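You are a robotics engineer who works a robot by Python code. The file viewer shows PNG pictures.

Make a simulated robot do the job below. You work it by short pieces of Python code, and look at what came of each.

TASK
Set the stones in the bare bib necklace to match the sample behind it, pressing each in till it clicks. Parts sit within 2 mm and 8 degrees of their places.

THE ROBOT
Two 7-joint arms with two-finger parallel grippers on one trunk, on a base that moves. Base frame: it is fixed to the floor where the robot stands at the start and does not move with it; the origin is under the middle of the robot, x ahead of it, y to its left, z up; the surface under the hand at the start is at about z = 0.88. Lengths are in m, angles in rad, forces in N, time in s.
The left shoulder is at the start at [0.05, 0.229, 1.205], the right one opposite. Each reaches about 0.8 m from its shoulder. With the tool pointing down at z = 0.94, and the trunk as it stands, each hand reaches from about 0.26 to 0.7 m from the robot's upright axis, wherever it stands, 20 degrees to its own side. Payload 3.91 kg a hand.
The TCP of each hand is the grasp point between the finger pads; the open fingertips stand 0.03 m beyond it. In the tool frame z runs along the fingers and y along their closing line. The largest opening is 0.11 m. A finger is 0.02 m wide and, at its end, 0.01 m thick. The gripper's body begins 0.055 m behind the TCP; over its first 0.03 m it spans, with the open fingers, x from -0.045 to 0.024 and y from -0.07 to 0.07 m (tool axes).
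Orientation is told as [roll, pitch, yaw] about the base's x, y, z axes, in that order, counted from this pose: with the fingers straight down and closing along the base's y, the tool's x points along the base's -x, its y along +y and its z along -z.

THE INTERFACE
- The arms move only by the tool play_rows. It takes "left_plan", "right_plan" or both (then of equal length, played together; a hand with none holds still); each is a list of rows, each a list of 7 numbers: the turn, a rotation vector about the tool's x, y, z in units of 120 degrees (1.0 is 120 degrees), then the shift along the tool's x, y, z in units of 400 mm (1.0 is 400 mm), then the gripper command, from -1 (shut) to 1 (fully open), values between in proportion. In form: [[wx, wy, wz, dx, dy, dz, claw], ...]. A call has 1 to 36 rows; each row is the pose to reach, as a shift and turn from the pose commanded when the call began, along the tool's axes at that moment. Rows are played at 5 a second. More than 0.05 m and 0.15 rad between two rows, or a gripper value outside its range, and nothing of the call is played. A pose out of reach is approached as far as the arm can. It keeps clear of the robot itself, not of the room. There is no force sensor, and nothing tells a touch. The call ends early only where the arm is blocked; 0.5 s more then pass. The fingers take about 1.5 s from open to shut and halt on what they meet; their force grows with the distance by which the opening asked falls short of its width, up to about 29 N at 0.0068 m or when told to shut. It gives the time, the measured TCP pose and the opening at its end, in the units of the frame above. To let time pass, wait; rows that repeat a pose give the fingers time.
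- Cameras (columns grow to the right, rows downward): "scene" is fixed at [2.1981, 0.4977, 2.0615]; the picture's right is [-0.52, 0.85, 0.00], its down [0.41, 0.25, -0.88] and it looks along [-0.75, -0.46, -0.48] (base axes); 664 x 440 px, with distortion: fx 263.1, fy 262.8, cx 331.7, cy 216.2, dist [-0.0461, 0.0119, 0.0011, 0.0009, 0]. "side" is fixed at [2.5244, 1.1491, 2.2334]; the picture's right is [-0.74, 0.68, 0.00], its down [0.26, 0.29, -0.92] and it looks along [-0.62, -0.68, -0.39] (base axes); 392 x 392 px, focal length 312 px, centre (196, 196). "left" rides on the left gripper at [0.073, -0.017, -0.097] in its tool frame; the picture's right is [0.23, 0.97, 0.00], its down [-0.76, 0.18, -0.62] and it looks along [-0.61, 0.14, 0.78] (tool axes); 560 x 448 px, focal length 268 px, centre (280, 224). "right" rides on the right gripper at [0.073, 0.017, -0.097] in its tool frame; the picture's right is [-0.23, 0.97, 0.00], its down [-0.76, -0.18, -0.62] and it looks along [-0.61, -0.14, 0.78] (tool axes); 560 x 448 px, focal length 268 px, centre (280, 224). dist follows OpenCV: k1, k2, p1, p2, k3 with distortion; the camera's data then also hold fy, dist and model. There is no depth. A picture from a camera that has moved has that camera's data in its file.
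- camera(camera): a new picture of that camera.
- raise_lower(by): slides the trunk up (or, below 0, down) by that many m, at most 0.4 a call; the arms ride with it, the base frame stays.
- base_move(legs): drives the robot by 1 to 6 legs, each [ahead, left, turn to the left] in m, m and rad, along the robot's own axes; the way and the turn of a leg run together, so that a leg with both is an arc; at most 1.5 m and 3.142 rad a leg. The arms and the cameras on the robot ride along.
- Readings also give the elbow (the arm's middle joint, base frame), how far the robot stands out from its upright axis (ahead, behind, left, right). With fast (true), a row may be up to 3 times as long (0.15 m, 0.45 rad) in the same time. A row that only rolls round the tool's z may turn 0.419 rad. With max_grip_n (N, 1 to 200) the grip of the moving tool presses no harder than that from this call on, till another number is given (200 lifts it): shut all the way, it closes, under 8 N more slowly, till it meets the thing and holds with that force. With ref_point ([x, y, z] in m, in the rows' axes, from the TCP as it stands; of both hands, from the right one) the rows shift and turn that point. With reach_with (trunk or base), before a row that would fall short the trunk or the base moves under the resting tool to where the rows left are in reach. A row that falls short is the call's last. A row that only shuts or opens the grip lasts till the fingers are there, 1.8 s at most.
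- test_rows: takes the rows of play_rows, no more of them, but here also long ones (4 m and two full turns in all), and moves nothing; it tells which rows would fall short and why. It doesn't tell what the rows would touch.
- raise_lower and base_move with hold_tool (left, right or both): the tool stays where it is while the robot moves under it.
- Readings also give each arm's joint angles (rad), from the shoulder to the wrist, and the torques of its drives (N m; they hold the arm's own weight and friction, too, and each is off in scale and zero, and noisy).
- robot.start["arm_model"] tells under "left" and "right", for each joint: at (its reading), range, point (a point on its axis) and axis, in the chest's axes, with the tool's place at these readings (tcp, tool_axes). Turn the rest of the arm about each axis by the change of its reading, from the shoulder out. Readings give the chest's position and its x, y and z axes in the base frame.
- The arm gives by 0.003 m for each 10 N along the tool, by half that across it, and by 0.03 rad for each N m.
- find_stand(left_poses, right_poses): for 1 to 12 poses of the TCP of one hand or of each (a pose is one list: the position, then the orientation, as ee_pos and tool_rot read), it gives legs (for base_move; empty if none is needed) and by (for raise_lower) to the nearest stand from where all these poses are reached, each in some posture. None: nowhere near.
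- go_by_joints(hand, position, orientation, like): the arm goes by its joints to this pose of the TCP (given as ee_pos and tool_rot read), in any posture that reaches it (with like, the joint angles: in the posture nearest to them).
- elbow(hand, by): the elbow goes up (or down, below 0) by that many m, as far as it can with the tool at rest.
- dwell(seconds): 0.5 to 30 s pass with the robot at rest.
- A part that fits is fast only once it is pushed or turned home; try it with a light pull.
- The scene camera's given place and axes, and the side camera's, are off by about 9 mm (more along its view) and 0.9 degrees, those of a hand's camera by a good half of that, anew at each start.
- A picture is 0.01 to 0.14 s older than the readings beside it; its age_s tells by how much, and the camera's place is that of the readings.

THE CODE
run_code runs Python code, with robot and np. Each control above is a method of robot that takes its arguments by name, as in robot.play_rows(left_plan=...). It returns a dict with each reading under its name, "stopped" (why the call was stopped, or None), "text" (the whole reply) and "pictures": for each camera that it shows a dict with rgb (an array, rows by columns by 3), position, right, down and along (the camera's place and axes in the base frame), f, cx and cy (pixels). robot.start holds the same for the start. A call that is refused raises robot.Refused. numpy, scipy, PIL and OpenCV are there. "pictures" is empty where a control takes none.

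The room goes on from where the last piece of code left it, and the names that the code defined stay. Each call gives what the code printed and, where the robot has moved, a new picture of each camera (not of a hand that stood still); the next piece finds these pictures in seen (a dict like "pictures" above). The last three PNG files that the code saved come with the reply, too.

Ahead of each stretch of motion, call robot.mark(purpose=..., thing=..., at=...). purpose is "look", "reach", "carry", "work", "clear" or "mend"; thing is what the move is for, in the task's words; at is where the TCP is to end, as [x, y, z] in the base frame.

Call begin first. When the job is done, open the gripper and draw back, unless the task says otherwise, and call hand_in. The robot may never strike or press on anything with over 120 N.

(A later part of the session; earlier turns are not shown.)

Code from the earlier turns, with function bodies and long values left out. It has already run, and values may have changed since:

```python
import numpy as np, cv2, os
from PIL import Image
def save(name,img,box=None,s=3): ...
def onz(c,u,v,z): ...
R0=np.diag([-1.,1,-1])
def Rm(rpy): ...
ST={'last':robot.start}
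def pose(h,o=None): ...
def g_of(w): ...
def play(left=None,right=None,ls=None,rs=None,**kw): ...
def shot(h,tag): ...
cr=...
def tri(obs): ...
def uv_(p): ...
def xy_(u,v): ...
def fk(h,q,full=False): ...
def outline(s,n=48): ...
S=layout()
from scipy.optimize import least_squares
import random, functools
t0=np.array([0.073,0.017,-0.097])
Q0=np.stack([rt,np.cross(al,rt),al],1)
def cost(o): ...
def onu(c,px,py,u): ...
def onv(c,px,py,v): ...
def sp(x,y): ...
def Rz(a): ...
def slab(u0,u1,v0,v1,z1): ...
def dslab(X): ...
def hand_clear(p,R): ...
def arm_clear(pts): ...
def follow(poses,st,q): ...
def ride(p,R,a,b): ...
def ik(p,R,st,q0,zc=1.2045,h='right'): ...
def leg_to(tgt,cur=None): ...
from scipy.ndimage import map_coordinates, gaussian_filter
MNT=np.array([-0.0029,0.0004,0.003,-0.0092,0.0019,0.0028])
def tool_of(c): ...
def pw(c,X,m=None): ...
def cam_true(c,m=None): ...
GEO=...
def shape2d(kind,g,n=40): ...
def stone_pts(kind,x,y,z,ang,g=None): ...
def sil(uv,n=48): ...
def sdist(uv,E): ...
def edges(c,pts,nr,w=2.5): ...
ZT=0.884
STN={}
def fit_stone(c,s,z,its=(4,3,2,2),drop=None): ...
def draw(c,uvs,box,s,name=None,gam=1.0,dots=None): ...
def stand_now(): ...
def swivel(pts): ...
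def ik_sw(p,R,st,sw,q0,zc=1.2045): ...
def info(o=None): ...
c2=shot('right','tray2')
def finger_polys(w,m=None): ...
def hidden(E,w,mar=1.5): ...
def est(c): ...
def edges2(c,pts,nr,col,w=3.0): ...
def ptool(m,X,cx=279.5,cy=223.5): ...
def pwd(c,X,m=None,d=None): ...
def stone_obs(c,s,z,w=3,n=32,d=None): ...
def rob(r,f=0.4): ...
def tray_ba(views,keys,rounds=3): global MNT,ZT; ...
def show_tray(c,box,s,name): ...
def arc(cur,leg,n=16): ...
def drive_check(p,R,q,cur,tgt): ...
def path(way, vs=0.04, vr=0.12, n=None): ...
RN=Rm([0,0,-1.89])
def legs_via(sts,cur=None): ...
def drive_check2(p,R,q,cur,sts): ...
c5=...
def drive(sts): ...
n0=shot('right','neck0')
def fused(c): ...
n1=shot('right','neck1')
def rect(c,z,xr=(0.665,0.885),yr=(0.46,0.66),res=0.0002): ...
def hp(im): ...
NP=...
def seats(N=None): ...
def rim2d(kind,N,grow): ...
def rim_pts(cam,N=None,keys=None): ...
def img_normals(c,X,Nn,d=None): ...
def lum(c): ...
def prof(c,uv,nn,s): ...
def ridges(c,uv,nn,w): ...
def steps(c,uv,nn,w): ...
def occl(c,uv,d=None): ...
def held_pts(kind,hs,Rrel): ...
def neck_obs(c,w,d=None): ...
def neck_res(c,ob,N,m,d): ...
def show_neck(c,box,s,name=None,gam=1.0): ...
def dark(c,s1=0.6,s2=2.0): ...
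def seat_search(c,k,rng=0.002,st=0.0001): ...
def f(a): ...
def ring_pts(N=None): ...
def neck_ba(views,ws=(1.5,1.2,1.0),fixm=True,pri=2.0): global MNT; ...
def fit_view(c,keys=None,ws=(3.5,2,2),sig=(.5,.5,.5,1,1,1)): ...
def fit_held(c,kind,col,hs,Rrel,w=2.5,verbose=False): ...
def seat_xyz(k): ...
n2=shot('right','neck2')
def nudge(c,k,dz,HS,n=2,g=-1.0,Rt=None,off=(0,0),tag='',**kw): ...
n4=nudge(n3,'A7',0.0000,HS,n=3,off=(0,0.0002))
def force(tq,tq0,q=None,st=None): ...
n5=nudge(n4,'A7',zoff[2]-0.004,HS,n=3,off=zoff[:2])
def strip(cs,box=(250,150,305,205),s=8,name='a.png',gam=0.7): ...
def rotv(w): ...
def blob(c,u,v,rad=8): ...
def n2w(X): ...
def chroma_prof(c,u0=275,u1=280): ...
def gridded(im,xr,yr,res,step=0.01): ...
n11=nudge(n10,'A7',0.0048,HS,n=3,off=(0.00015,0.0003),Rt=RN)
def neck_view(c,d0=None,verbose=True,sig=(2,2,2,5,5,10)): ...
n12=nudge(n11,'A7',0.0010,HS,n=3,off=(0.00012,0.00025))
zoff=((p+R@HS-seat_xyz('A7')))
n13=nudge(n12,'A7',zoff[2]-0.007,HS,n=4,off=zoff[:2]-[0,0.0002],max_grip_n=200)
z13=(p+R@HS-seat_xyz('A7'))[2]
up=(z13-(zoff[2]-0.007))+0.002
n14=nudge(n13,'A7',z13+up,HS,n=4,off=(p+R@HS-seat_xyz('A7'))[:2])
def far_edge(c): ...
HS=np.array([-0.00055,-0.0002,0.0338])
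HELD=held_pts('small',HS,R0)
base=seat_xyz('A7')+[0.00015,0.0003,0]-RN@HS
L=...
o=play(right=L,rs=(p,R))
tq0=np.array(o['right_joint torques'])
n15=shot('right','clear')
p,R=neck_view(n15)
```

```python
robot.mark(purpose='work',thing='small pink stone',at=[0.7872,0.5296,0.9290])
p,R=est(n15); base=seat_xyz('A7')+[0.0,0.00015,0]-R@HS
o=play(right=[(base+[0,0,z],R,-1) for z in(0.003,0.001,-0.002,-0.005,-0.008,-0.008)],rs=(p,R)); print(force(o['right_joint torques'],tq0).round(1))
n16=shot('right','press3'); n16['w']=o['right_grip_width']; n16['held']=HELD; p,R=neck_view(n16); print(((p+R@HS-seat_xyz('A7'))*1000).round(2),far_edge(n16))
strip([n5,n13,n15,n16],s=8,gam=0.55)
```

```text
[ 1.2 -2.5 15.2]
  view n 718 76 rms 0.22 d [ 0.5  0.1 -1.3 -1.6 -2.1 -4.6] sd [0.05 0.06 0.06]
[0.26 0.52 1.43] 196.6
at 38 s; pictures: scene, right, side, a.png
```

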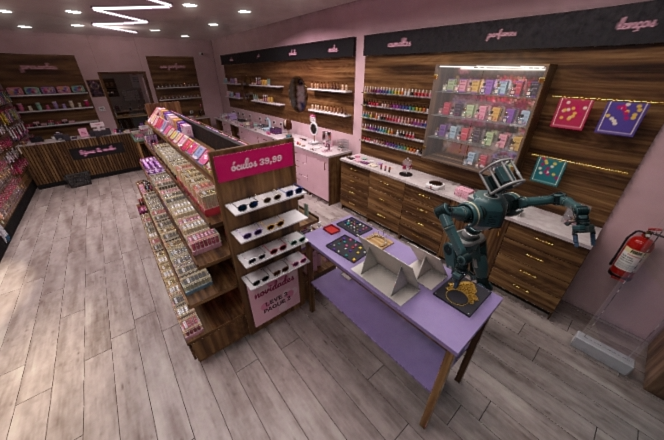

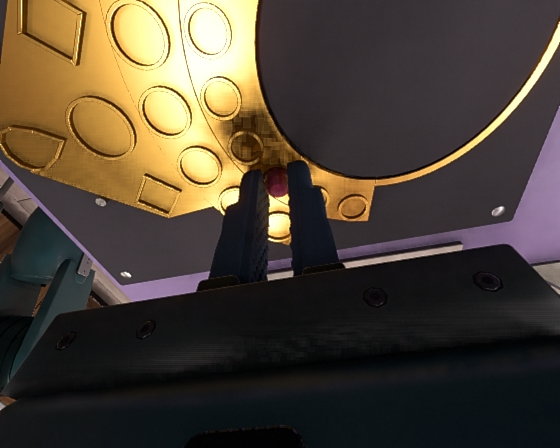

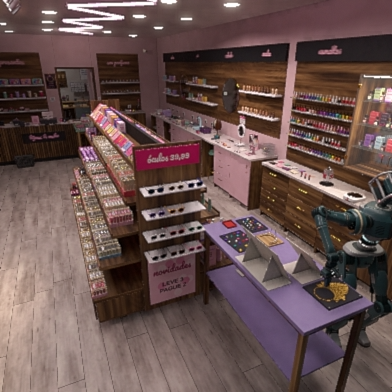

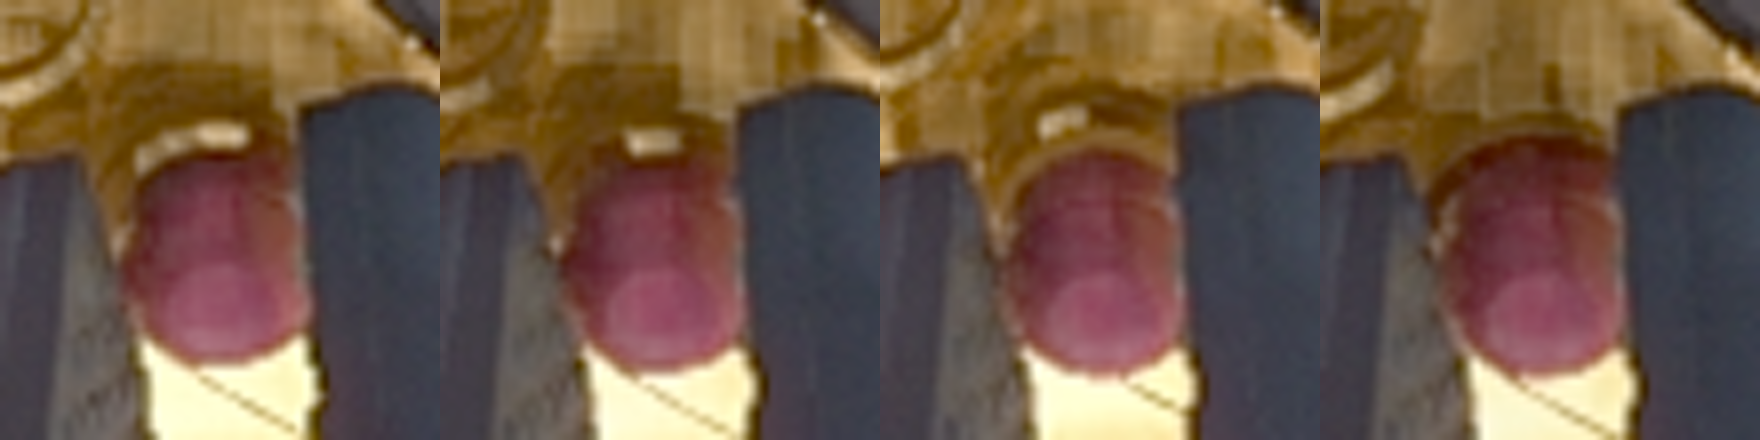

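```python
p,R=est(n16)
o=play(right=[(p+[0,0,-z],R,-1) for z in(0.003,0.006,0.006,0.006)],rs=(p,R)); print(force(o['right_joint torques'],tq0).round(1),o['right_grip_width'])
n17=shot('right','press4'); n17['w']=o['right_grip_width']; n17['held']=HELD; p,R=neck_view(n17); print(((p+R@HS-seat_xyz('A7'))*1000).round(2),far_edge(n17))
strip([n15,n16,n17],s=10,gam=0.55)
```

```text
[ 1.1 -4.2 27.2] 0.0126
  view n 696 76 rms 0.21 d [ 0.5  0.1 -1.2 -1.4 -2.  -4.4] sd [0.05 0.06 0.06]
[0.22 0.56 1.39] 196.73
at 39 s; pictures: scene, side, a.png
```

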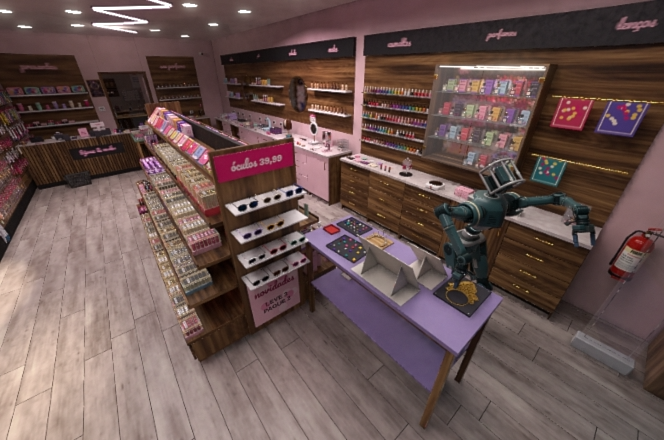

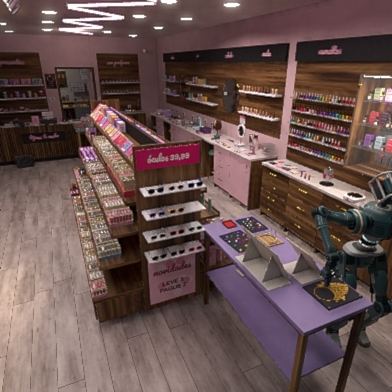

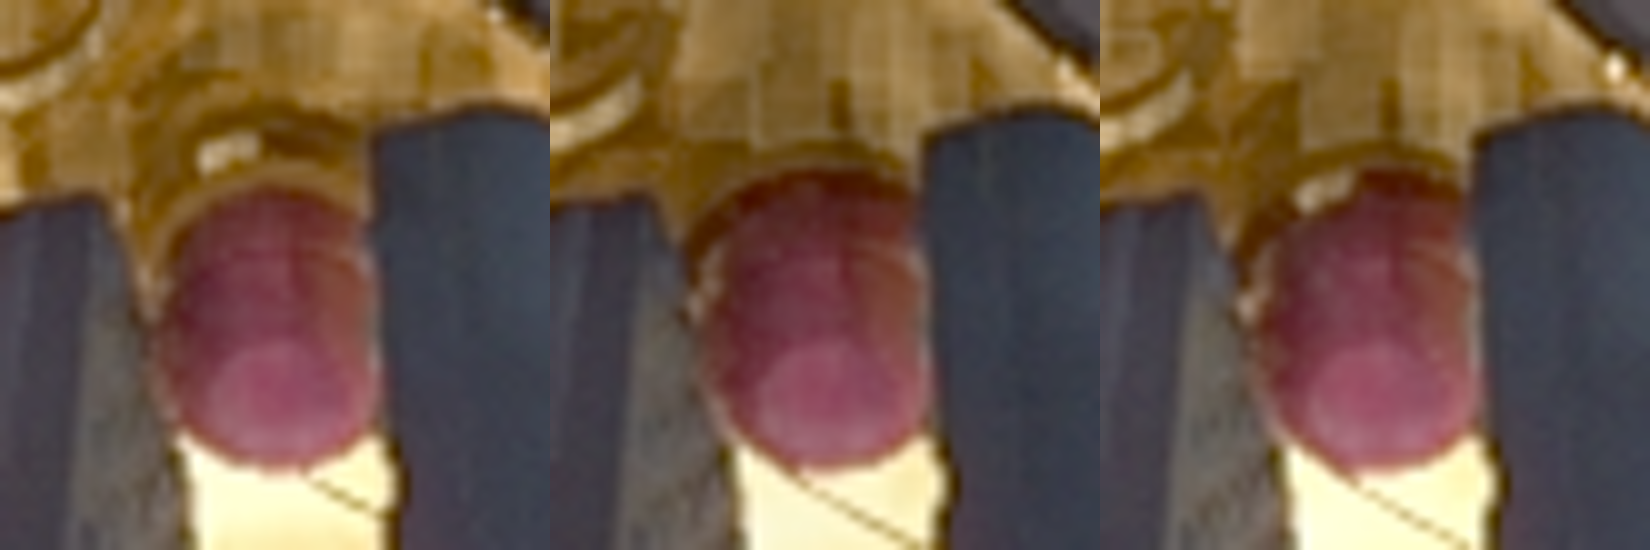

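```python
p,R=est(n17)
o=play(right=[(p+[0,0,z],R,-1) for z in(0.005,0.010,0.014)],rs=(p,R)); print(force(o['right_joint torques'],tq0).round(1),o['right_grip_width'])
n18=shot('right','eased'); n18['w']=o['right_grip_width']; n18['held']=HELD; p,R=neck_view(n18); print(((p+R@HS-seat_xyz('A7'))*1000).round(2),far_edge(n18))
o=play(right=[(p+[0,0,z],R,-1) for z in(0.0003,0.0014,0.0027,0.0039)],rs=(p,R),max_grip_n=2); print(force(o['right_joint torques'],tq0).round(1),o['right_grip_width'])
n19=shot('right','pull'); n19['w']=o['right_grip_width']; n19['held']=HELD; p,R=neck_view(n19,sig=(4,4,4,30,30,15)); print(((p+R@HS-seat_xyz('A7'))*1000).round(2),far_edge(n19),[tool_of(c)[0].round(4) for c in(n17,n18,n19)])
Image.fromarray(np.vstack([draw(c,[],(0,130,560,280),3,None,0.7) for c in(n18,n19)])).save('a.png')
```

```text
[ 1.8  0.5 -0.3] 0.0125
  view n 712 73 rms 0.21 d [-0.7  0.  -0.4 -5.2 -3.2 -3.9] sd [0.05 0.06 0.06]
[0.24 0.55 1.43] 196.67
[ 0.5  1.4 -3.8] 0.0134
  view n 717 72 rms 0.21 d [-1.4  1.2 -1.   3.9 -1.9 -7.3] sd [0.05 0.06 0.06]
[0.11 0.6  1.53] 196.41 [array([0.7867, 0.5302, 0.9308]), array([0.788 , 0.5301, 0.9301]), array([0.7886, 0.5285, 0.9308])]
at 41 s; pictures: scene, left, side, a.png
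```

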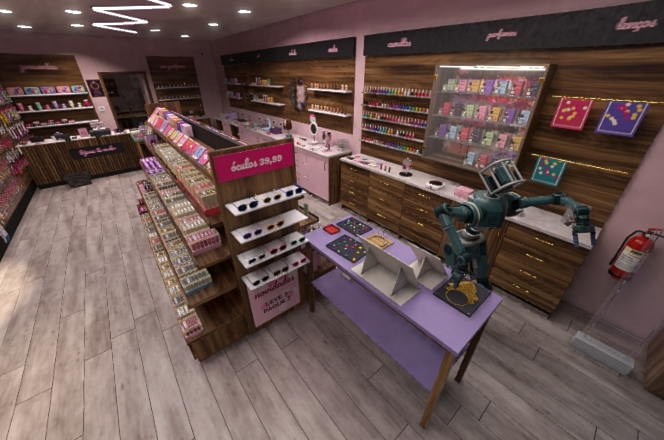

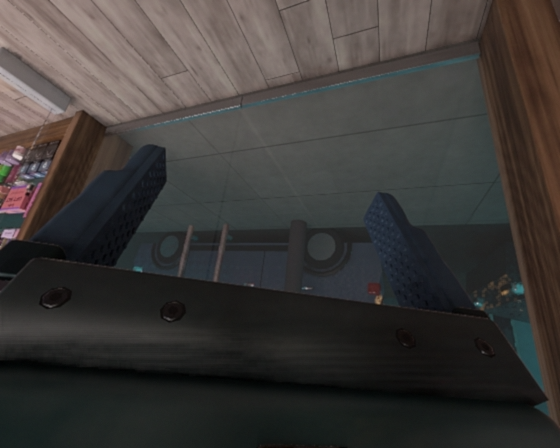

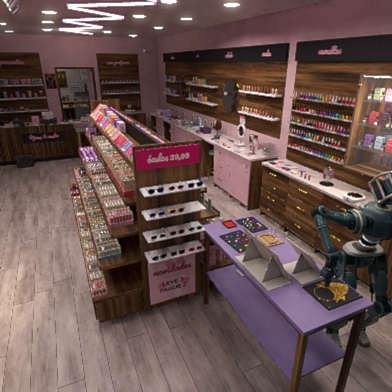

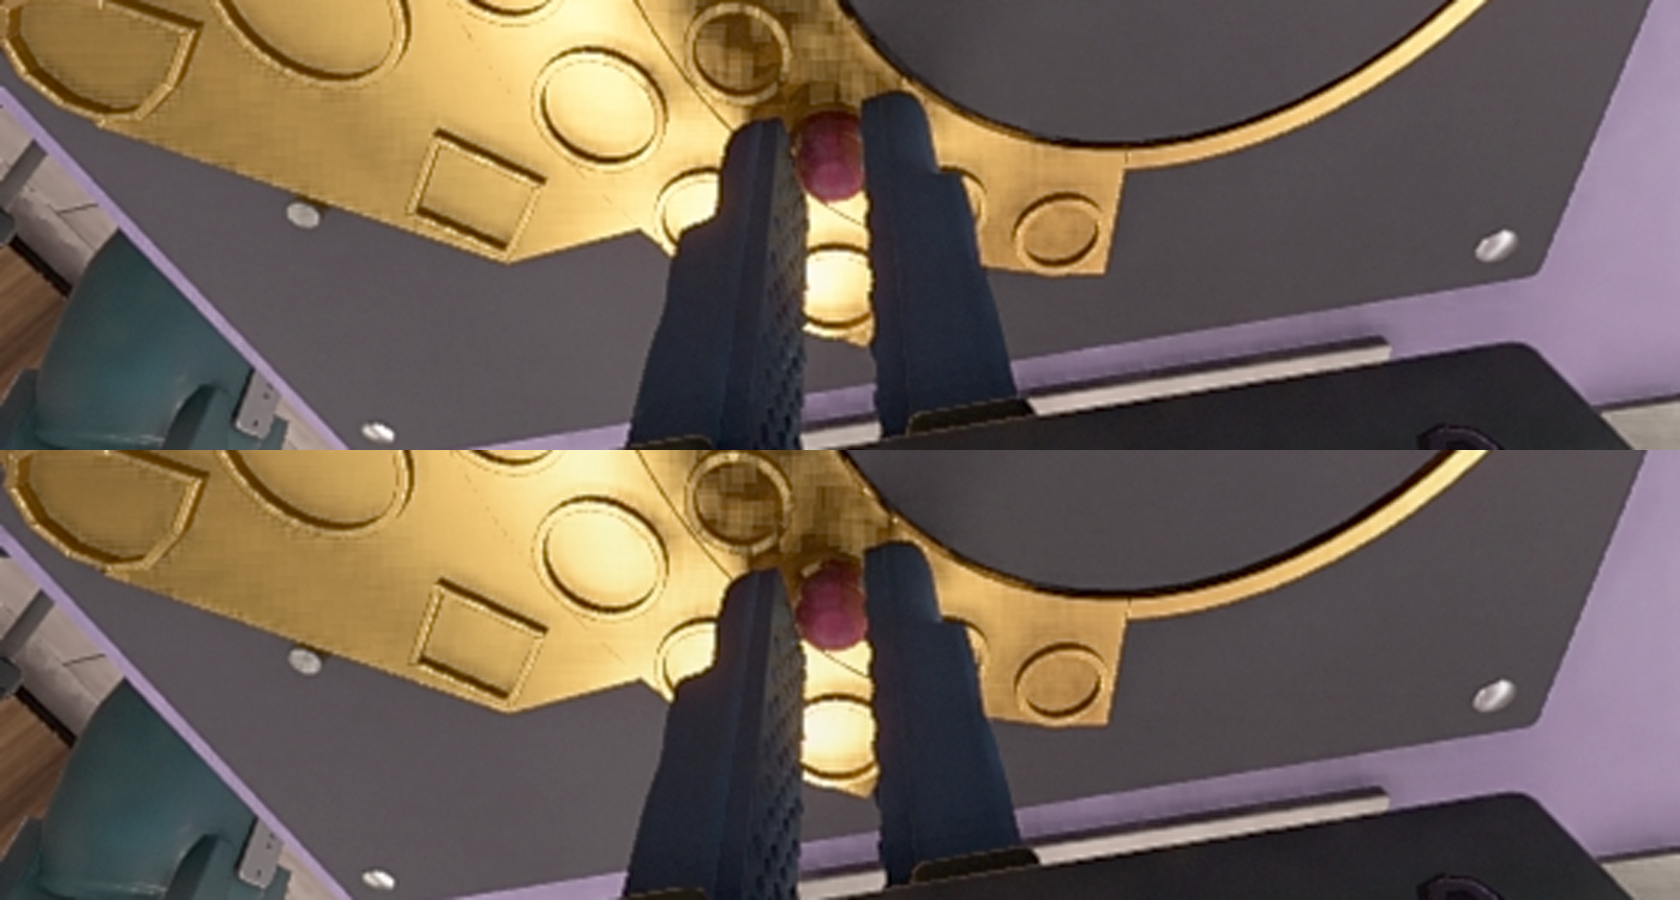

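```python
p,R=est(n19); go=g_of(0.022)
robot.mark(purpose='clear',thing='small pink stone',at=[0.7872,0.5296,0.965])
o=play(right=[(p+[0,0,-0.0025],R,-1),(p+[0,0,-0.0025],R,go)]+[(p+[0,0,z],R,go) for z in(0.001,0.010,0.022,0.034)],rs=(p,R)); info()
n20=shot('right','free'); n20['w']=o['right_grip_width']; n20['set']=['A7']; p,R=neck_view(n20)
show_neck(n20,(200,90,360,220),8,'a.png',0.7); save('b.png',n20['rgb'],(240,120,320,200),10)
```

```text
t 42.7 tcp [0.788, 0.5279, 0.9666] rot [-0.004, 0.005, -1.891] w 0.0226 q [-0.154, 2.061, -0.454, 1.841, -1.152, 0.89, -0.269] elb [0.641, 0.3356, 1.3375] sw 46 st [0.179 0.563 0.941] zc 1.2037
  view n 676 81 rms 0.17 d [ -1.7   1.1  -0.1  -3.1   0.1 -13.6] sd [0.11 0.16 0.1 ]
at 43 s; pictures: scene, right, side, a.png, b.png
```

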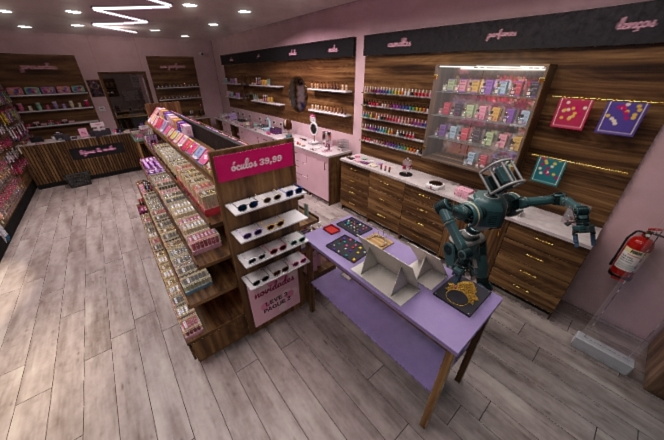

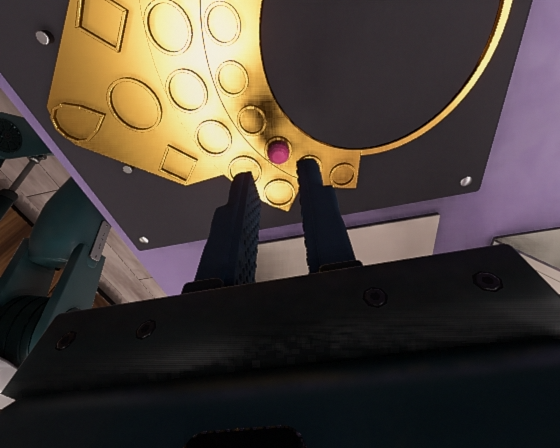

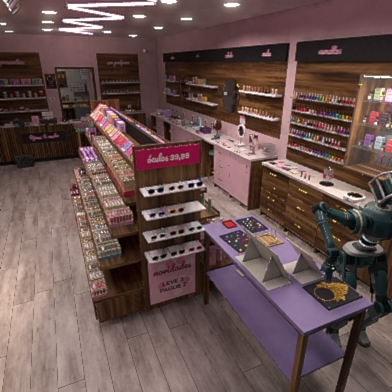

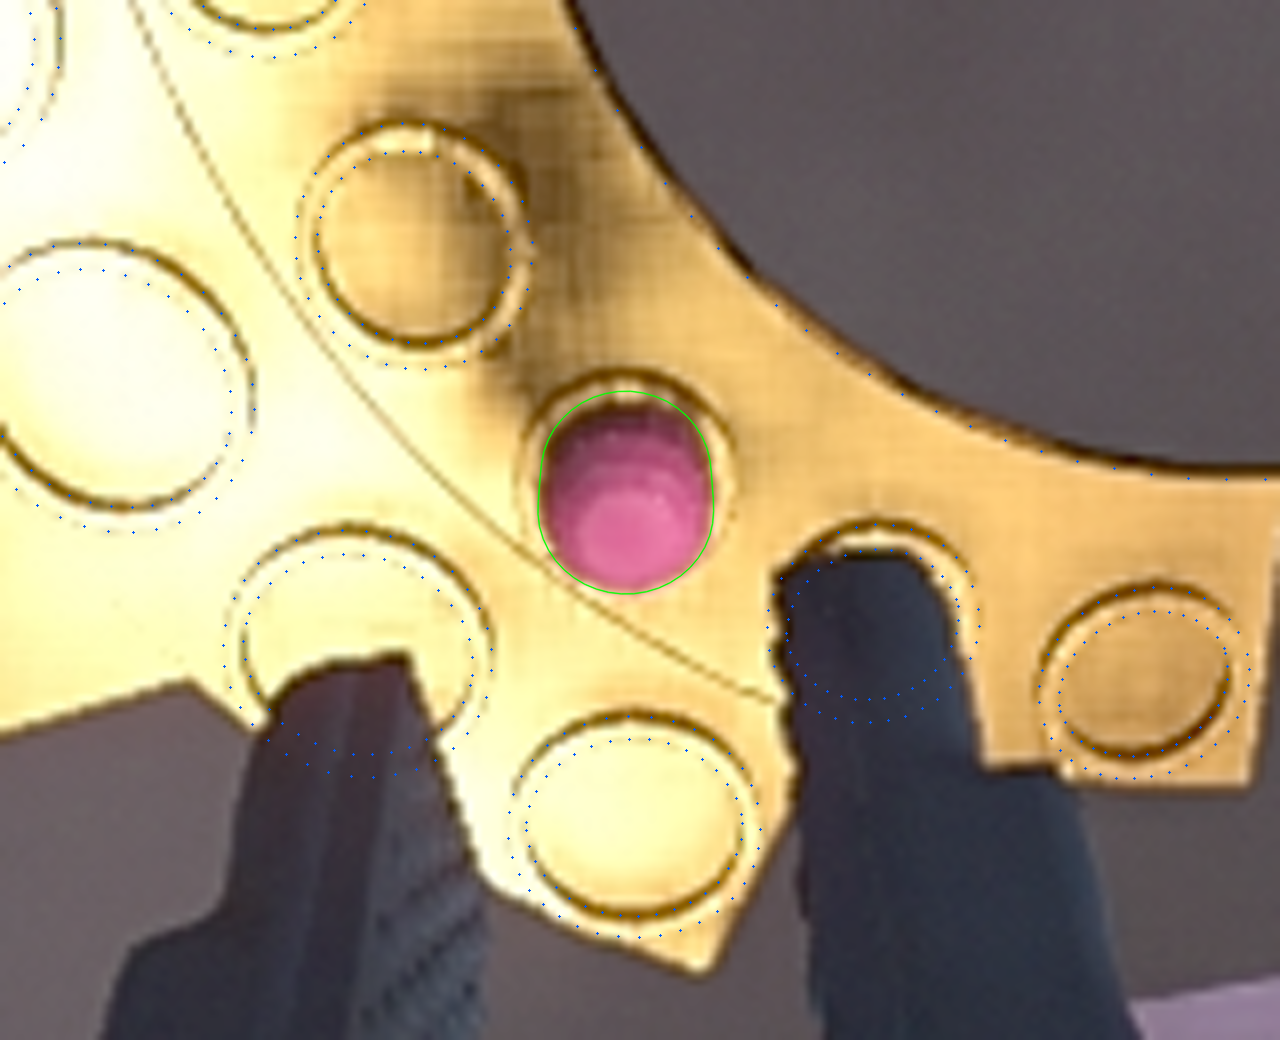

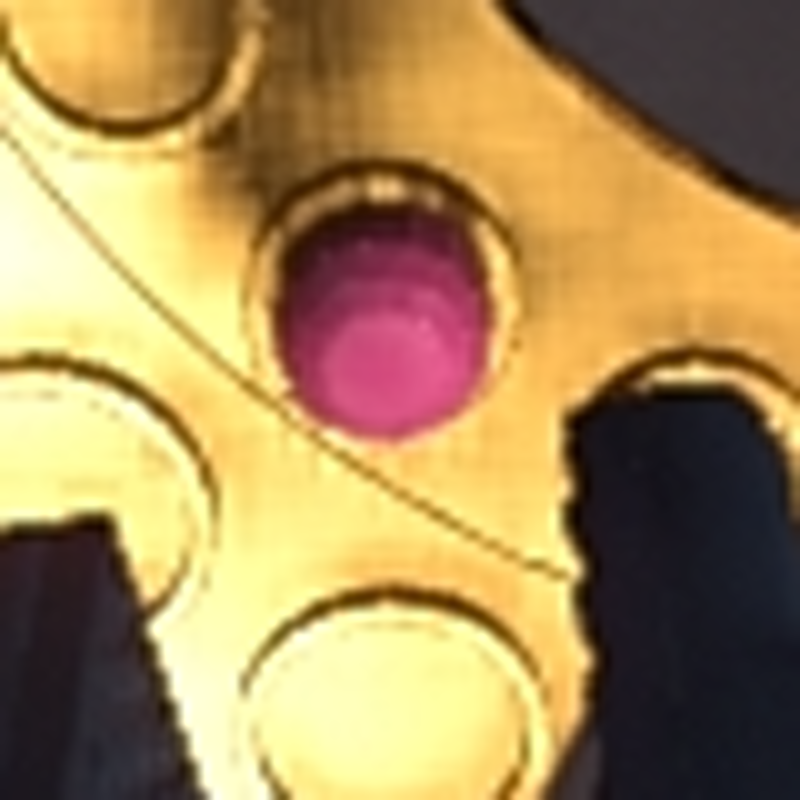

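```python
def ctrue(c):
    p,R=est(c); M=R@Q0@rotv(MNT[3:6]); return dict(position=p+R@(t0+MNT[:3]),right=M[:,0],down=M[:,1],along=M[:,2],f=267.7,cx=279.5,cy=223.5,rgb=c['rgb'])
k0=ctrue(n0); k1=ctrue(n1); kr=ctrue(cr)
X,e=tri([(k0,1233/3.5+100-.36,615/3.5-.36),(k1,1338/3-.33,661/3-.33)]); print('small base corner',uv_(X).round(4),X[2].round(4),e)
print('base edge',uv_(onz(k0,790/3.5+100,697/3.5,X[2])).round(4))
for q_ in((797,753),(1095,900)): print('small left edge',onu(k0,q_[0]/3.5+100-.36,q_[1]/3.5-.36,uv_(X)[0]))
bb=uv_(onz(kr,1260/2.8-.32,360/2.8-.32,0.8835)); print('big corner',bb.round(4),'back corner',uv_(onz(kr,1075/2.8-.32,593/2.8-.32,0.8835)).round(4))
for q_ in((1267,365),(1267,440)): print('big right edge',onu(kr,q_[0]/2.8-.32,q_[1]/2.8-.32,bb[0]))
print('tray corners',[uv_(onz(kr,a/2.8-.32,b/2.8-.32,0.892)).round(3) for a,b in((447,190),(1298,172),(1078,550),(582,578))])
for k,s_ in STN.items(): print(k,uv_([s_['x'],s_['y']]).round(3),round(np.degrees(s_['ang']),1))
print({k:uv_(v[0]).round(3).tolist() for k,v in seats().items()})
save('a.png',seen['scene']['rgb'],(425,195,505,315),12)
```

```text
small base corner [-0.3006  0.2747] 0.8757 [array([-0.,  0.]), array([0.1, 0. ])]
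base edge [-0.2966  0.1055]
small left edge [-0.301  0.103  0.906]
small left edge [-0.301  0.176  1.002]
big corner [-0.7603  0.3199] back corner [-0.7613  0.5062]
big right edge [-0.76   0.318  0.889]
big right edge [-0.76   0.336  0.916]
tray corners [array([-1.087,  0.26 ]), array([-0.809,  0.237]), array([-0.789,  0.448]), array([-1.071,  0.472])]
yM [-0.811  0.43 ] 0.0
tM1 [-0.879  0.438] -0.0
wS1 [-0.952  0.449] -0.0
pM1 [-0.993  0.457] 0.2
wS2 [-1.027  0.427] 0.1
pS [-1.055  0.438] -0.1
sq1 [-0.848  0.353] 0.1
pM2 [-0.901  0.38 ] 0.0
wS3 [-0.942  0.388] -0.0
tS1 [-1.02   0.385] 0.1
wS4 [-0.82   0.311] 0.0
rM [-0.92   0.335] -0.1
kM1 [-0.966  0.356] -0.0
kS1 [-0.813  0.274] 0.0
gS [-0.84   0.284] -0.1
sq2 [-0.879  0.297] -22.3
kM2 [-0.926  0.3  ] 0.0
kS2 [-0.96   0.303] 0.5
tM2 [-1.011  0.335] -0.0
rS [-1.045  0.345] -0.1
tS2 [-0.962  0.265] 0.2
pear [-1.006  0.277] 34.8
big [-1.051  0.306] -0.7
{'A1': [-0.083, 0.193], 'A2': [-0.094, 0.171], 'A3': [-0.111, 0.154], 'A4': [-0.133, 0.143], 'A5': [-0.157, 0.139], 'A6': [-0.181, 0.142], 'A7': [-0.203, 0.153], 'A8': [-0.22, 0.17], 'A9': [-0.232, 0.192], 'B1': [-0.079, 0.147], 'B2': [-0.101, 0.128], 'B3': [-0.128, 0.116], 'B4': [-0.157, 0.112], 'B5': [-0.186, 0.116], 'B6': [-0.213, 0.127], 'B7': [-0.235, 0.146], 'C1': [-0.117, 0.086], 'C3': [-0.197, 0.085], 'C2': [-0.157, 0.079], 'D': [-0.156, 0.039]}
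at 43 s; pictures: a.png
```

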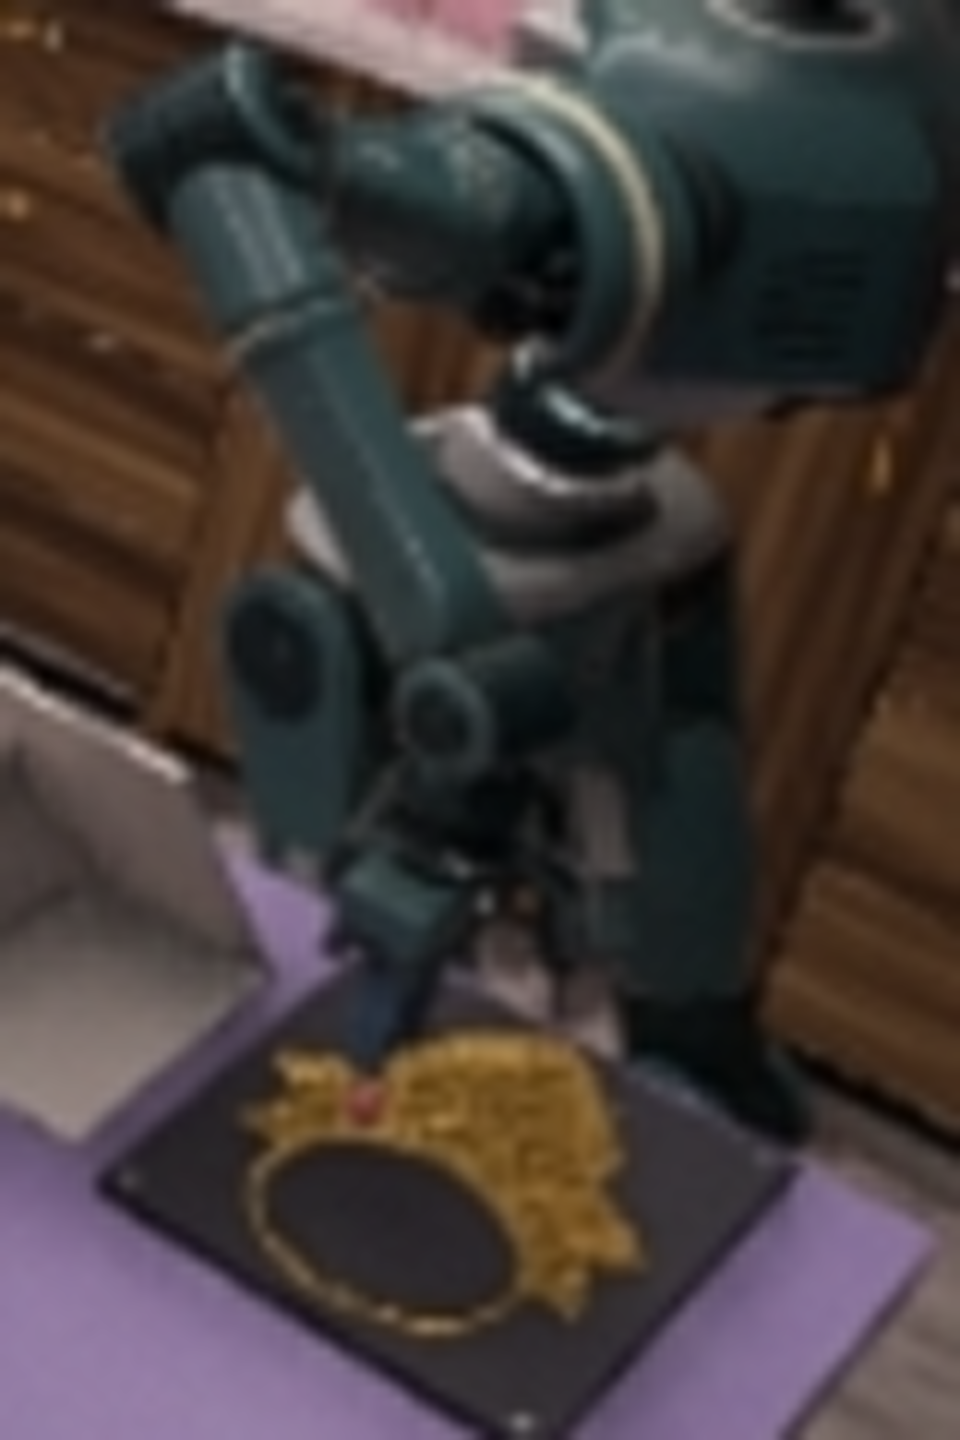

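```python
SL=[slab(-0.53,-0.291,0.068,0.254,1.118),slab(-0.764,-0.345,0.313,0.466,1.145)]
NP0=dict(NP)
def neck_update(c,g=1.0):
    # move the model so that this view's offset vanishes (x, y, yaw)
    p0,Ra=tool_of(c); p1,Rb=est(c); p2,Rc=pose('right'); p0=(p0+p2)/2
    dy=-c['d'][5]*g; C=np.array([NP['cx'],NP['cy']]); Cn=(p1+g*(p0-p1))[:2]+Rz(dy)[:2,:2]@(C-p1[:2]); NP['cx'],NP['cy']=Cn; NP['yaw']+=dy
    print('necklace shift mm',((Cn-[NP0['cx'],NP0['cy']])*1e3).round(1),'yaw mrad %.1f'%((NP['yaw']-NP0['yaw'])*1e3),'tip',((seats()['D'][0]-seats(NP0)['D'][0])*1e3).round(1))
neck_update(n20,0.8)
GEO['pear']=[0.010,0.0075,0.004,0.019]; GEO['big'][0]=0.013; GEO['big'][1]=0.0074
RAD=dict(small=0.007,medium=0.0095,big=0.013,square=0.0083,pear=0.010)
def wobj(kind,p,ang): return dict(p=np.array(p),r=RAD[kind],kind=kind,ang=ang)
def tool_at(base,yaw,pit,off,depth=0.0348):
    R=Rm([0,pit,yaw]); hs=np.array([off,0,depth]); return np.asarray(base)-R@hs,R
def fclear(o,Q,yaw,off,extra=0.002):
    e=np.array([-np.sin(yaw),np.cos(yaw)]); f=np.array([-np.cos(yaw),-np.sin(yaw)]); Q=Q-o['p']
    a=abs(Q@e); b=Q@f+off; da=np.maximum(o['r']-a,a-(o['r']+0.010+extra)); db=abs(b)-0.010
    return np.where((da<0)&(db<0),np.maximum(da,db),np.hypot(np.maximum(da,0),np.maximum(db,0))).min()
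def wedge_clear(p,R): return min(hand_clear(p+[0,0,dz],R) for dz in(0,0.02,0.045))
se=seats(); WO={k:wobj(S[k]['kind'],*se[k]) for k in S}; WQ={k:outline(WO[k]) for k in S}
NB={k:[j for j in S if j!=k and np.linalg.norm(WO[j]['p']-WO[k]['p'])<0.052] for k in S}
CAND={}
for k in S:
    if S[k]['kind']=='square': ys=[(se[k][1]+i*np.pi/2)%(2*np.pi)-2*np.pi for i in range(4)]
    elif S[k]['kind']=='pear': ys=[(se[k][1]+i*np.pi)%(2*np.pi)-2*np.pi for i in range(2)]
    else: ys=np.radians(np.arange(-225,-5,3))
    L=[]
    for y in ys:
        if not -3.95<y<-0.05: continue
        for pit in(0,-0.14,-0.24):
            if k=='B4' and pit>-0.2: continue
            for off in(-0.0025,0,0.0025):
                if pit<0 and off<0: continue
                wc=wedge_clear(*tool_at(seat_xyz(k),y,pit,off))
                if wc>0.010: L.append([y,pit,off,wc]+[fclear(WO[k],WQ[j],y,off) for j in NB[k]])
    CAND[k]=np.array(L)
@functools.lru_cache(None)
def pick_c(k,mask):
    C=CAND[k]; m=np.array(mask,bool); fc=C[:,4:][:,m].min(1) if m.any() else np.full(len(C),0.03)
    cost=np.exp(-fc/0.0015)+2*np.exp(-(C[:,3]-0.005)/0.004)+0.25*abs(C[:,1])+0.01*(C[:,2]!=0)+0.004*abs(C[:,0]+1.6); i=cost.argmin(); return cost[i],i,fc[i]
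def ocost(o,done0,show=False):
    done=set(done0); c=0; out={}
    for k in o:
        ci,i,fc=pick_c(k,tuple(j in done for j in NB[k])); c+=ci; done.add(k); out[k]=CAND[k][i,:3]
        if show: print(k,'yaw %.0f pit %.2f off %.1f wedge %.0f finger %.1f'%(np.degrees(CAND[k][i,0]),CAND[k][i,1],CAND[k][i,2]*1e3,CAND[k][i,3]*1e3,fc*1e3))
    return (c,out) if show else c
def best_order(done0,reps=5,its=12000):
    best=(9e9,None)
    for rep in range(reps):
        o=[k for k in S if k not in done0]; random.shuffle(o); c=ocost(o,done0)
        for it in range(its):
            n=o[:]; k=n.pop(random.randrange(len(n))); n.insert(random.randrange(len(n)+1),k); cn=ocost(n,done0)
            if cn<c or random.random()<np.exp((c-cn)/(0.3*(1-it/its)**3+1e-4)): o,c=n,cn
        print(round(c,3),end=' ')
        if c<best[0]: best=(c,o)
    return best[1]
ORD=best_order(['A7']); print(); _,PL=ocost(ORD,['A7'],True)
```

```text
necklace shift mm [1. 0.] yaw mrad 10.8 tip [ 0.4 -1.8]
0.892 0.858 0.858 0.858 0.858 
A6 yaw -81 pit 0.00 off 0.0 wedge 51 finger 9.0
A9 yaw -111 pit -0.14 off 0.0 wedge 28 finger 19.9
A1 yaw -93 pit 0.00 off 0.0 wedge 146 finger 30.0
A5 yaw -99 pit 0.00 off 0.0 wedge 87 finger 9.0
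A3 yaw -93 pit 0.00 off 0.0 wedge 124 finger 20.0
A8 yaw -72 pit -0.24 off 0.0 wedge 22 finger 4.8
A2 yaw -162 pit 0.00 off 0.0 wedge 114 finger 7.4
B1 yaw -66 pit 0.00 off 0.0 wedge 132 finger 10.5
B2 yaw -180 pit 0.00 off 2.5 wedge 113 finger 7.1
A4 yaw -123 pit 0.00 off 0.0 wedge 96 finger 7.0
B3 yaw -168 pit 0.00 off 2.5 wedge 83 finger 6.2
C1 yaw -63 pit 0.00 off 0.0 wedge 111 finger 9.6
B4 yaw -156 pit -0.24 off 2.5 wedge 66 finger 5.4
C2 yaw -168 pit 0.00 off 0.0 wedge 74 finger 8.8
C3 yaw -63 pit 0.00 off 0.0 wedge 56 finger 10.5
D yaw -18 pit 0.00 off 0.0 wedge 81 finger 18.6
B5 yaw -141 pit 0.00 off 2.5 wedge 27 finger 4.1
B6 yaw -129 pit -0.24 off 2.5 wedge 30 finger 3.7
B7 yaw -114 pit -0.24 off 2.5 wedge 26 finger 2.9
at 43 s; pictures: none, as the robot has not moved
```

```python
CAND={}
for k in S:
    if S[k]['kind']=='square': ys=[(se[k][1]+i*np.pi/2)%(2*np.pi)-2*np.pi for i in range(4)]
    elif S[k]['kind']=='pear': ys=[(se[k][1]+i*np.pi)%(2*np.pi)-2*np.pi for i in range(2)]
    else: ys=np.radians(np.arange(-225,-5,3))
    L=[]
    for y in ys:
        if not -3.95<y<-0.05: continue
        for pit,offs in((0,(-0.0025,0,0.0025)),(-0.14,(0.001,0.0035)),(-0.22,(0.002,0.0045))):
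            if k=='B4' and pit>-0.2: continue
            for off in offs:
                wc=wedge_clear(*tool_at(seat_xyz(k),y,pit,off))
                if wc>0.010: L.append([y,pit,off,wc]+[min(fclear(WO[k],WQ[j],y,off+pit*h_) for h_ in(0.004,0.0078)) for j in NB[k]])
    CAND[k]=np.array(L)
pick_c.cache_clear()
ORD=['A6','A5','A4','A9','A8','A3','A2','A1','B1','B2','B3','B4','B5','B6','B7','C1','C2','C3','D']
c_,PL=ocost(ORD,['A7'],True); print(c_)
ASG=dict(A6='wS3',A5='pS',A4='wS2',A9='tS1',A8='wS4',A3='kS1',A2='wS1',A1='tS2',B1='pM1',B2='tM1',B3='kM1',B4='yM',B5='kM2',B6='tM2',B7='pM2',C1='sq1',C2='big',C3='sq2',D='pear')
GONE={'kS2'}; SET=['A7']
TC=np.array([xy_(*a) for a in((-1.087,0.26),(-0.809,0.237),(-0.789,0.448),(-1.071,0.472))]); TC=TC+0.006*np.sign(TC.mean(0)-TC)*1.0
RIMQ=np.vstack([np.linspace(TC[i],TC[(i+1)%4],120) for i in range(4)])
def pick_plan(k,yprev,gone):
    s_=STN[ASG[k]]; y_pl,pit,off=PL[k]; o=wobj(s_['kind'],[s_['x'],s_['y']],s_['ang']); base=np.r_[o['p'],ZT]
    oth=[v for j,v in STN.items() if j!=ASG[k] and j not in gone]; Q=np.vstack([outline(wobj(v['kind'],[v['x'],v['y']],v['ang'])) for v in oth]+[RIMQ])
    if s_['kind']=='square': ys=[s_['ang']+i*np.pi/2 for i in range(-4,1)]
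    elif s_['kind']=='pear': ys=[y_pl+s_['ang']-seats()['D'][1]+2*np.pi*i for i in(-1,0,1)]
    else: ys=np.radians(np.arange(-300,5,5))
    best=None
    for y in ys:
        if not -5.35<y<0.25: continue
        p,R=tool_at(base,y,pit,off,0.0335); fc=fclear(o,Q,y,off+pit*0.006,0.006); wc=wedge_clear(p,R)
        uv=ptool(MNT,(np.array([[v['x'],v['y'],ZT+0.005] for v in oth])-p-[0,0,0.012])@R); zc=((np.array([[v['x'],v['y'],ZT] for v in oth])-p)@R-t0)@Q0[:,2]
        nv=int((~hidden(uv,0.03,14)&(uv[:,1]>20)&(uv[:,0]>25)&(uv[:,0]<535)&(zc>0.04)).sum())
        cost=3*np.exp(-(fc-0.001)/0.0015)+6*np.exp(-(wc-0.01)/0.005)+0.2*(abs(y-yprev)+abs(y-y_pl))+0.02*abs(y-y_pl)+0.5*np.exp(-nv/1.0)
        if best is None or cost<best[0]: best=(cost,y,fc,wc,nv)
    return best[1:]
HD=0.94; Nst=np.r_[xy_(-0.36,-0.435),HD]; CARRY=np.r_[xy_(-0.18,0.06),1.12]
def T_for(k):
    s_=STN[ASG[k]]; u,v=uv_([s_['x'],s_['y']]); return np.r_[xy_(u-0.04,float(np.clip(v-0.233-0.49,-0.435,-0.318))),HD]
def via_down(pa,Ra,ga,pb,Rb,gb,h=0.035): return path([(pa,Ra,ga),(pb-Rb[:,2]*h,Rb,gb),(pb,Rb,gb)])
def via_up(pa,Ra,ga,pb,Rb,gb,h=0.035): return path([(pa,Ra,ga),(pa-Ra[:,2]*h,Ra,ga),(pb,Rb,gb)])
def mid_yaw(a,b): return b if abs(a-b)<0.8 else (a+b)/2
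q=np.array(ST['last']['right_joint angles']); p,R=pose('right'); yprev=-1.89; gone=set(GONE)
for k in ORD:
    y_pl,pit,off=PL[k]; yp,fc,wc,nv=pick_plan(k,yprev,gone); T=T_for(k); s_=STN[ASG[k]]; res=[]
    Rc=Rm([0,pit,mid_yaw(yprev,yp)]); q,*r,_=follow(via_up(p,R,0,CARRY,Rc,0),Nst,q); res.append(r); d1=drive_check(CARRY,Rc,q,Nst,T)
    pc,_=ride(CARRY,Rc,Nst,T); pg,Rg=tool_at(np.r_[s_['x'],s_['y'],ZT],yp,pit,off); q,*r,pts=follow(via_down(pc,Rc,0,pg,Rg,0),T,q); res.append(r); qT=q
    Rc=Rm([0,pit,mid_yaw(yp,y_pl)]); q,*r,_=follow(via_up(pg,Rg,0,pc,Rc,0),T,q); res.append(r); d2=drive_check(pc,Rc,q,T,Nst)
    p,R=tool_at(seat_xyz(k),y_pl,pit,off); q,*r,pts=follow(via_down(CARRY,Rc,0,p,R,0),Nst,q); res.append(r); res=np.array(res)
    print(k,ASG[k],'ypick %.0f fc %.1f wc %.0f nv %d'%(np.degrees(yp),fc*1e3,wc*1e3,nv),'err %.3f'%res[:,0].max(),'hand',(res[:,1]*1e3).round(),'arm %.0f'%(res[:,2].min()*1e3),'drive',d1[0],d2[0],'qT',qT.round(1),'qN',q.round(1))
    q=ik_sw(p,R,Nst,46,q)[0]; yprev=y_pl; gone.add(ASG[k])
```

```text
A6 yaw -81 pit 0.00 off 0.0 wedge 51 finger 9.0
A5 yaw -99 pit 0.00 off 0.0 wedge 87 finger 9.0
A4 yaw -117 pit 0.00 off 0.0 wedge 102 finger 9.0
A9 yaw -111 pit -0.14 off 1.0 wedge 27 finger 19.9
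A8 yaw -72 pit -0.22 off 2.0 wedge 18 finger 3.7
A3 yaw -135 pit 0.00 off 0.0 wedge 108 finger 9.0
A2 yaw -153 pit 0.00 off 0.0 wedge 115 finger 9.0
A1 yaw -171 pit 0.00 off 0.0 wedge 125 finger 9.0
B1 yaw -66 pit 0.00 off 0.0 wedge 132 finger 10.5
B2 yaw -177 pit 0.00 off 2.5 wedge 111 finger 6.2
B3 yaw -168 pit 0.00 off 2.5 wedge 83 finger 6.2
B4 yaw -156 pit -0.22 off 4.5 wedge 63 finger 5.7
B5 yaw -141 pit 0.00 off 2.5 wedge 27 finger 4.1
B6 yaw -129 pit -0.22 off 4.5 wedge 27 finger 4.0
B7 yaw -114 pit -0.22 off 4.5 wedge 22 finger 3.2
C1 yaw -63 pit 0.00 off 0.0 wedge 111 finger 9.6
C2 yaw -168 pit 0.00 off 0.0 wedge 74 finger 8.8
C3 yaw -153 pit 0.00 off 2.5 wedge 35 finger 7.5
D yaw -18 pit 0.00 off 0.0 wedge 81 finger 18.6
0.9531140880966013
A6 wS3 ypick -80 fc 7.2 wc 82 nv 7 err 0.000 hand [42. 83. 85. 51.] arm 84 drive 0.064 0.064 qT [ 0.3  1.8 -1.   1.3 -1.1  1.  -1.3] qN [-0.4  1.9 -0.2  1.8 -1.3  0.9 -0.6]
A5 pS ypick -105 fc 2.5 wc 194 nv 6 err 0.000 hand [ 59. 159. 160.  87.] arm 99 drive 0.065 0.066 qT [ 0.1  1.7 -0.7  1.1 -1.1  1.1 -1. ] qN [-0.6  2.1 -0.2  1.8 -1.1  0.8 -0.3]
A4 wS2 ypick -110 fc 10.7 wc 168 nv 7 err 0.000 hand [ 90. 136. 136.  92.] arm 113 drive 0.064 0.063 qT [ 0.2  1.8 -0.8  1.2 -1.1  1.  -0.9] qN [-0.7  2.1 -0.   1.7 -1.1  0.8 -0. ]
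A9 tS1 ypick -115 fc 16.4 wc 145 nv 4 err 0.000 hand [ 95. 122. 122.  28.] arm 43 drive 0.071 0.071 qT [ 0.   1.8 -0.7  1.3 -1.2  1.1 -0.6] qN [-0.3  1.9 -0.3  1.6 -1.3  1.1 -0.3]
A8 wS4 ypick -285 fc 1.2 wc 25 nv 4 err 0.000 hand [18. 26. 32. 18.] arm 59 drive 0.093 0.092 qT [-0.2  2.  -0.9  1.3 -0.2  0.7  1.6] qN [-0.4  2.  -0.2  1.8 -1.4  1.  -0.7]
A3 kS1 ypick -35 fc 0.3 wc 24 nv 3 err 0.000 hand [ 34.  25.  38. 103.] arm 101 drive 0.12 0.109 qT [ 0.4  1.8 -1.   1.4 -1.2  1.  -2.1] qN [-0.8  2.2 -0.   1.6 -0.9  0.8  0.2]
A2 wS1 ypick -105 fc 0.0 wc 95 nv 5 err 0.000 hand [ 98.  62.  61. 100.] arm 123 drive 0.057 0.058 qT [ 0.3  1.7 -0.9  1.1 -1.2  1.2 -1. ] qN [-0.9  2.1  0.2  1.5 -1.   0.9  0.5]
A1 tS2 ypick -195 fc -1.0 wc 145 nv 6 err 0.000 hand [103. 145. 152. 109.] arm 119 drive 0.124 0.116 qT [ 0.3  1.9 -1.   1.5 -1.1  0.9  0.8] qN [-1.   2.1  0.3  1.3 -1.   1.   0.7]
B1 pM1 ypick -105 fc 7.1 wc 137 nv 4 err 0.000 hand [105.  96. 101. 132.] arm 124 drive 0.063 0.061 qT [ 0.5  1.6 -0.9  1.  -1.3  1.2 -1. ] qN [-1.   2.1  0.4  1.5 -1.2  1.  -0.9]
B2 tM1 ypick -195 fc 4.1 wc 46 nv 1 err 0.000 hand [126.  22.  20. 111.] arm 68 drive 0.051 0.064 qT [-0.1  1.8 -0.7  1.2 -1.   1.   0.6] qN [-0.8  2.3 -0.   1.7 -0.9  0.7  1. ]
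B3 kM1 ypick -170 fc 15.7 wc 132 nv 6 err 0.000 hand [116. 132. 133.  83.] arm 122 drive 0.089 0.088 qT [ 0.4  1.8 -1.   1.4 -1.2  1.   0.3] qN [-0.7  2.   0.1  1.8 -1.3  0.9  1. ]
B4 yM ypick -195 fc -3.7 wc 0 nv 2 err 0.000 hand [ 91. -19. -21.  63.] arm -14 drive 0.058 0.053 qT [ 0.1  1.5 -0.3  0.9 -1.4  1.6  0.5] qN [-0.7  2.   0.1  1.7 -1.1  1.1  0.6]
B5 kM2 ypick -155 fc 12.9 wc 103 nv 6 err 0.000 hand [ 71. 103. 106.  27.] arm 94 drive 0.107 0.104 qT [ 0.3  1.8 -1.   1.4 -1.1  1.  -0. ] qN [-0.2  1.8 -0.3  1.9 -1.5  1.   0.6]
B6 tM2 ypick -130 fc 7.6 wc 140 nv 1 err 0.000 hand [ 31. 122. 122.  32.] arm 90 drive 0.091 0.091 qT [-0.2  1.7 -0.4  1.2 -1.3  1.3 -0.4] qN [-0.5  2.  -0.2  1.8 -1.2  1.1  0.2]
B7 pM2 ypick -135 fc 15.2 wc 41 nv 3 err 0.000 hand [32.  8.  7. 26.] arm 56 drive 0.068 0.065 qT [-0.2  1.7 -0.4  1.2 -1.2  1.3 -0.3] qN [-0.3  2.  -0.3  1.8 -1.3  1.1 -0.1]
C1 sq1 ypick -270 fc 27.7 wc 19 nv 2 err 0.000 hand [ 22.  12.  13. 111.] arm 68 drive 0.092 0.083 qT [-0.4  2.  -0.7  1.3 -0.6  0.8  1.7] qN [-0.7  2.1  0.1  1.8 -1.3  0.9 -0.7]
C2 big ypick -130 fc 4.5 wc 203 nv 2 err 0.000 hand [121. 200. 203.  74.] arm 143 drive 0.103 0.108 qT [ 0.1  1.8 -0.9  1.3 -1.1  1.  -0.5] qN [-0.6  2.4 -0.2  2.  -1.   0.5  0.9]
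C3 sq2 ypick -202 fc 7.2 wc 60 nv 2 err 0.000 hand [84. 60. 68. 35.] arm 111 drive 0.12 0.114 qT [ 0.2  1.8 -0.9  1.4 -1.1  1.   0.8] qN [-0.2  1.9 -0.4  2.1 -1.5  0.9  0.9]
Traceback (most recent call last):
  File "code52", line 46, in <module>
    y_pl,pit,off=PL[k]; yp,fc,wc,nv=pick_plan(k,yprev,gone); T=T_for(k); s_=STN[ASG[k]]; res=[]
                                    ~~~~~~~~~^^^^^^^^^^^^^^
  File "code52", line 37, in pick_plan
    return best[1:]
           ~~~~^^^^
TypeError: 'NoneType' object is not subscriptable
at 43 s; pictures: none, as the robot has not moved
```

```python
def boost(c,box,s,lo=20,hi=120):
    x0,y0,x1,y1=box; im=np.clip((c['rgb'][y0:y1,x0:x1].astype(float)-lo)/(hi-lo),0,1)*255
    return cv2.resize(im.astype(np.uint8),None,fx=s,fy=s,interpolation=cv2.INTER_CUBIC)
Image.fromarray(boost(cr,(150,50,480,215),5)).save('a.png')
Image.fromarray(boost(c2,(185,0,560,280),4)).save('b.png')
Image.fromarray(boost(c5,(320,0,430,60),10)).save('c.png')
```

```text
at 43 s; pictures: a.png, b.png, c.png
```

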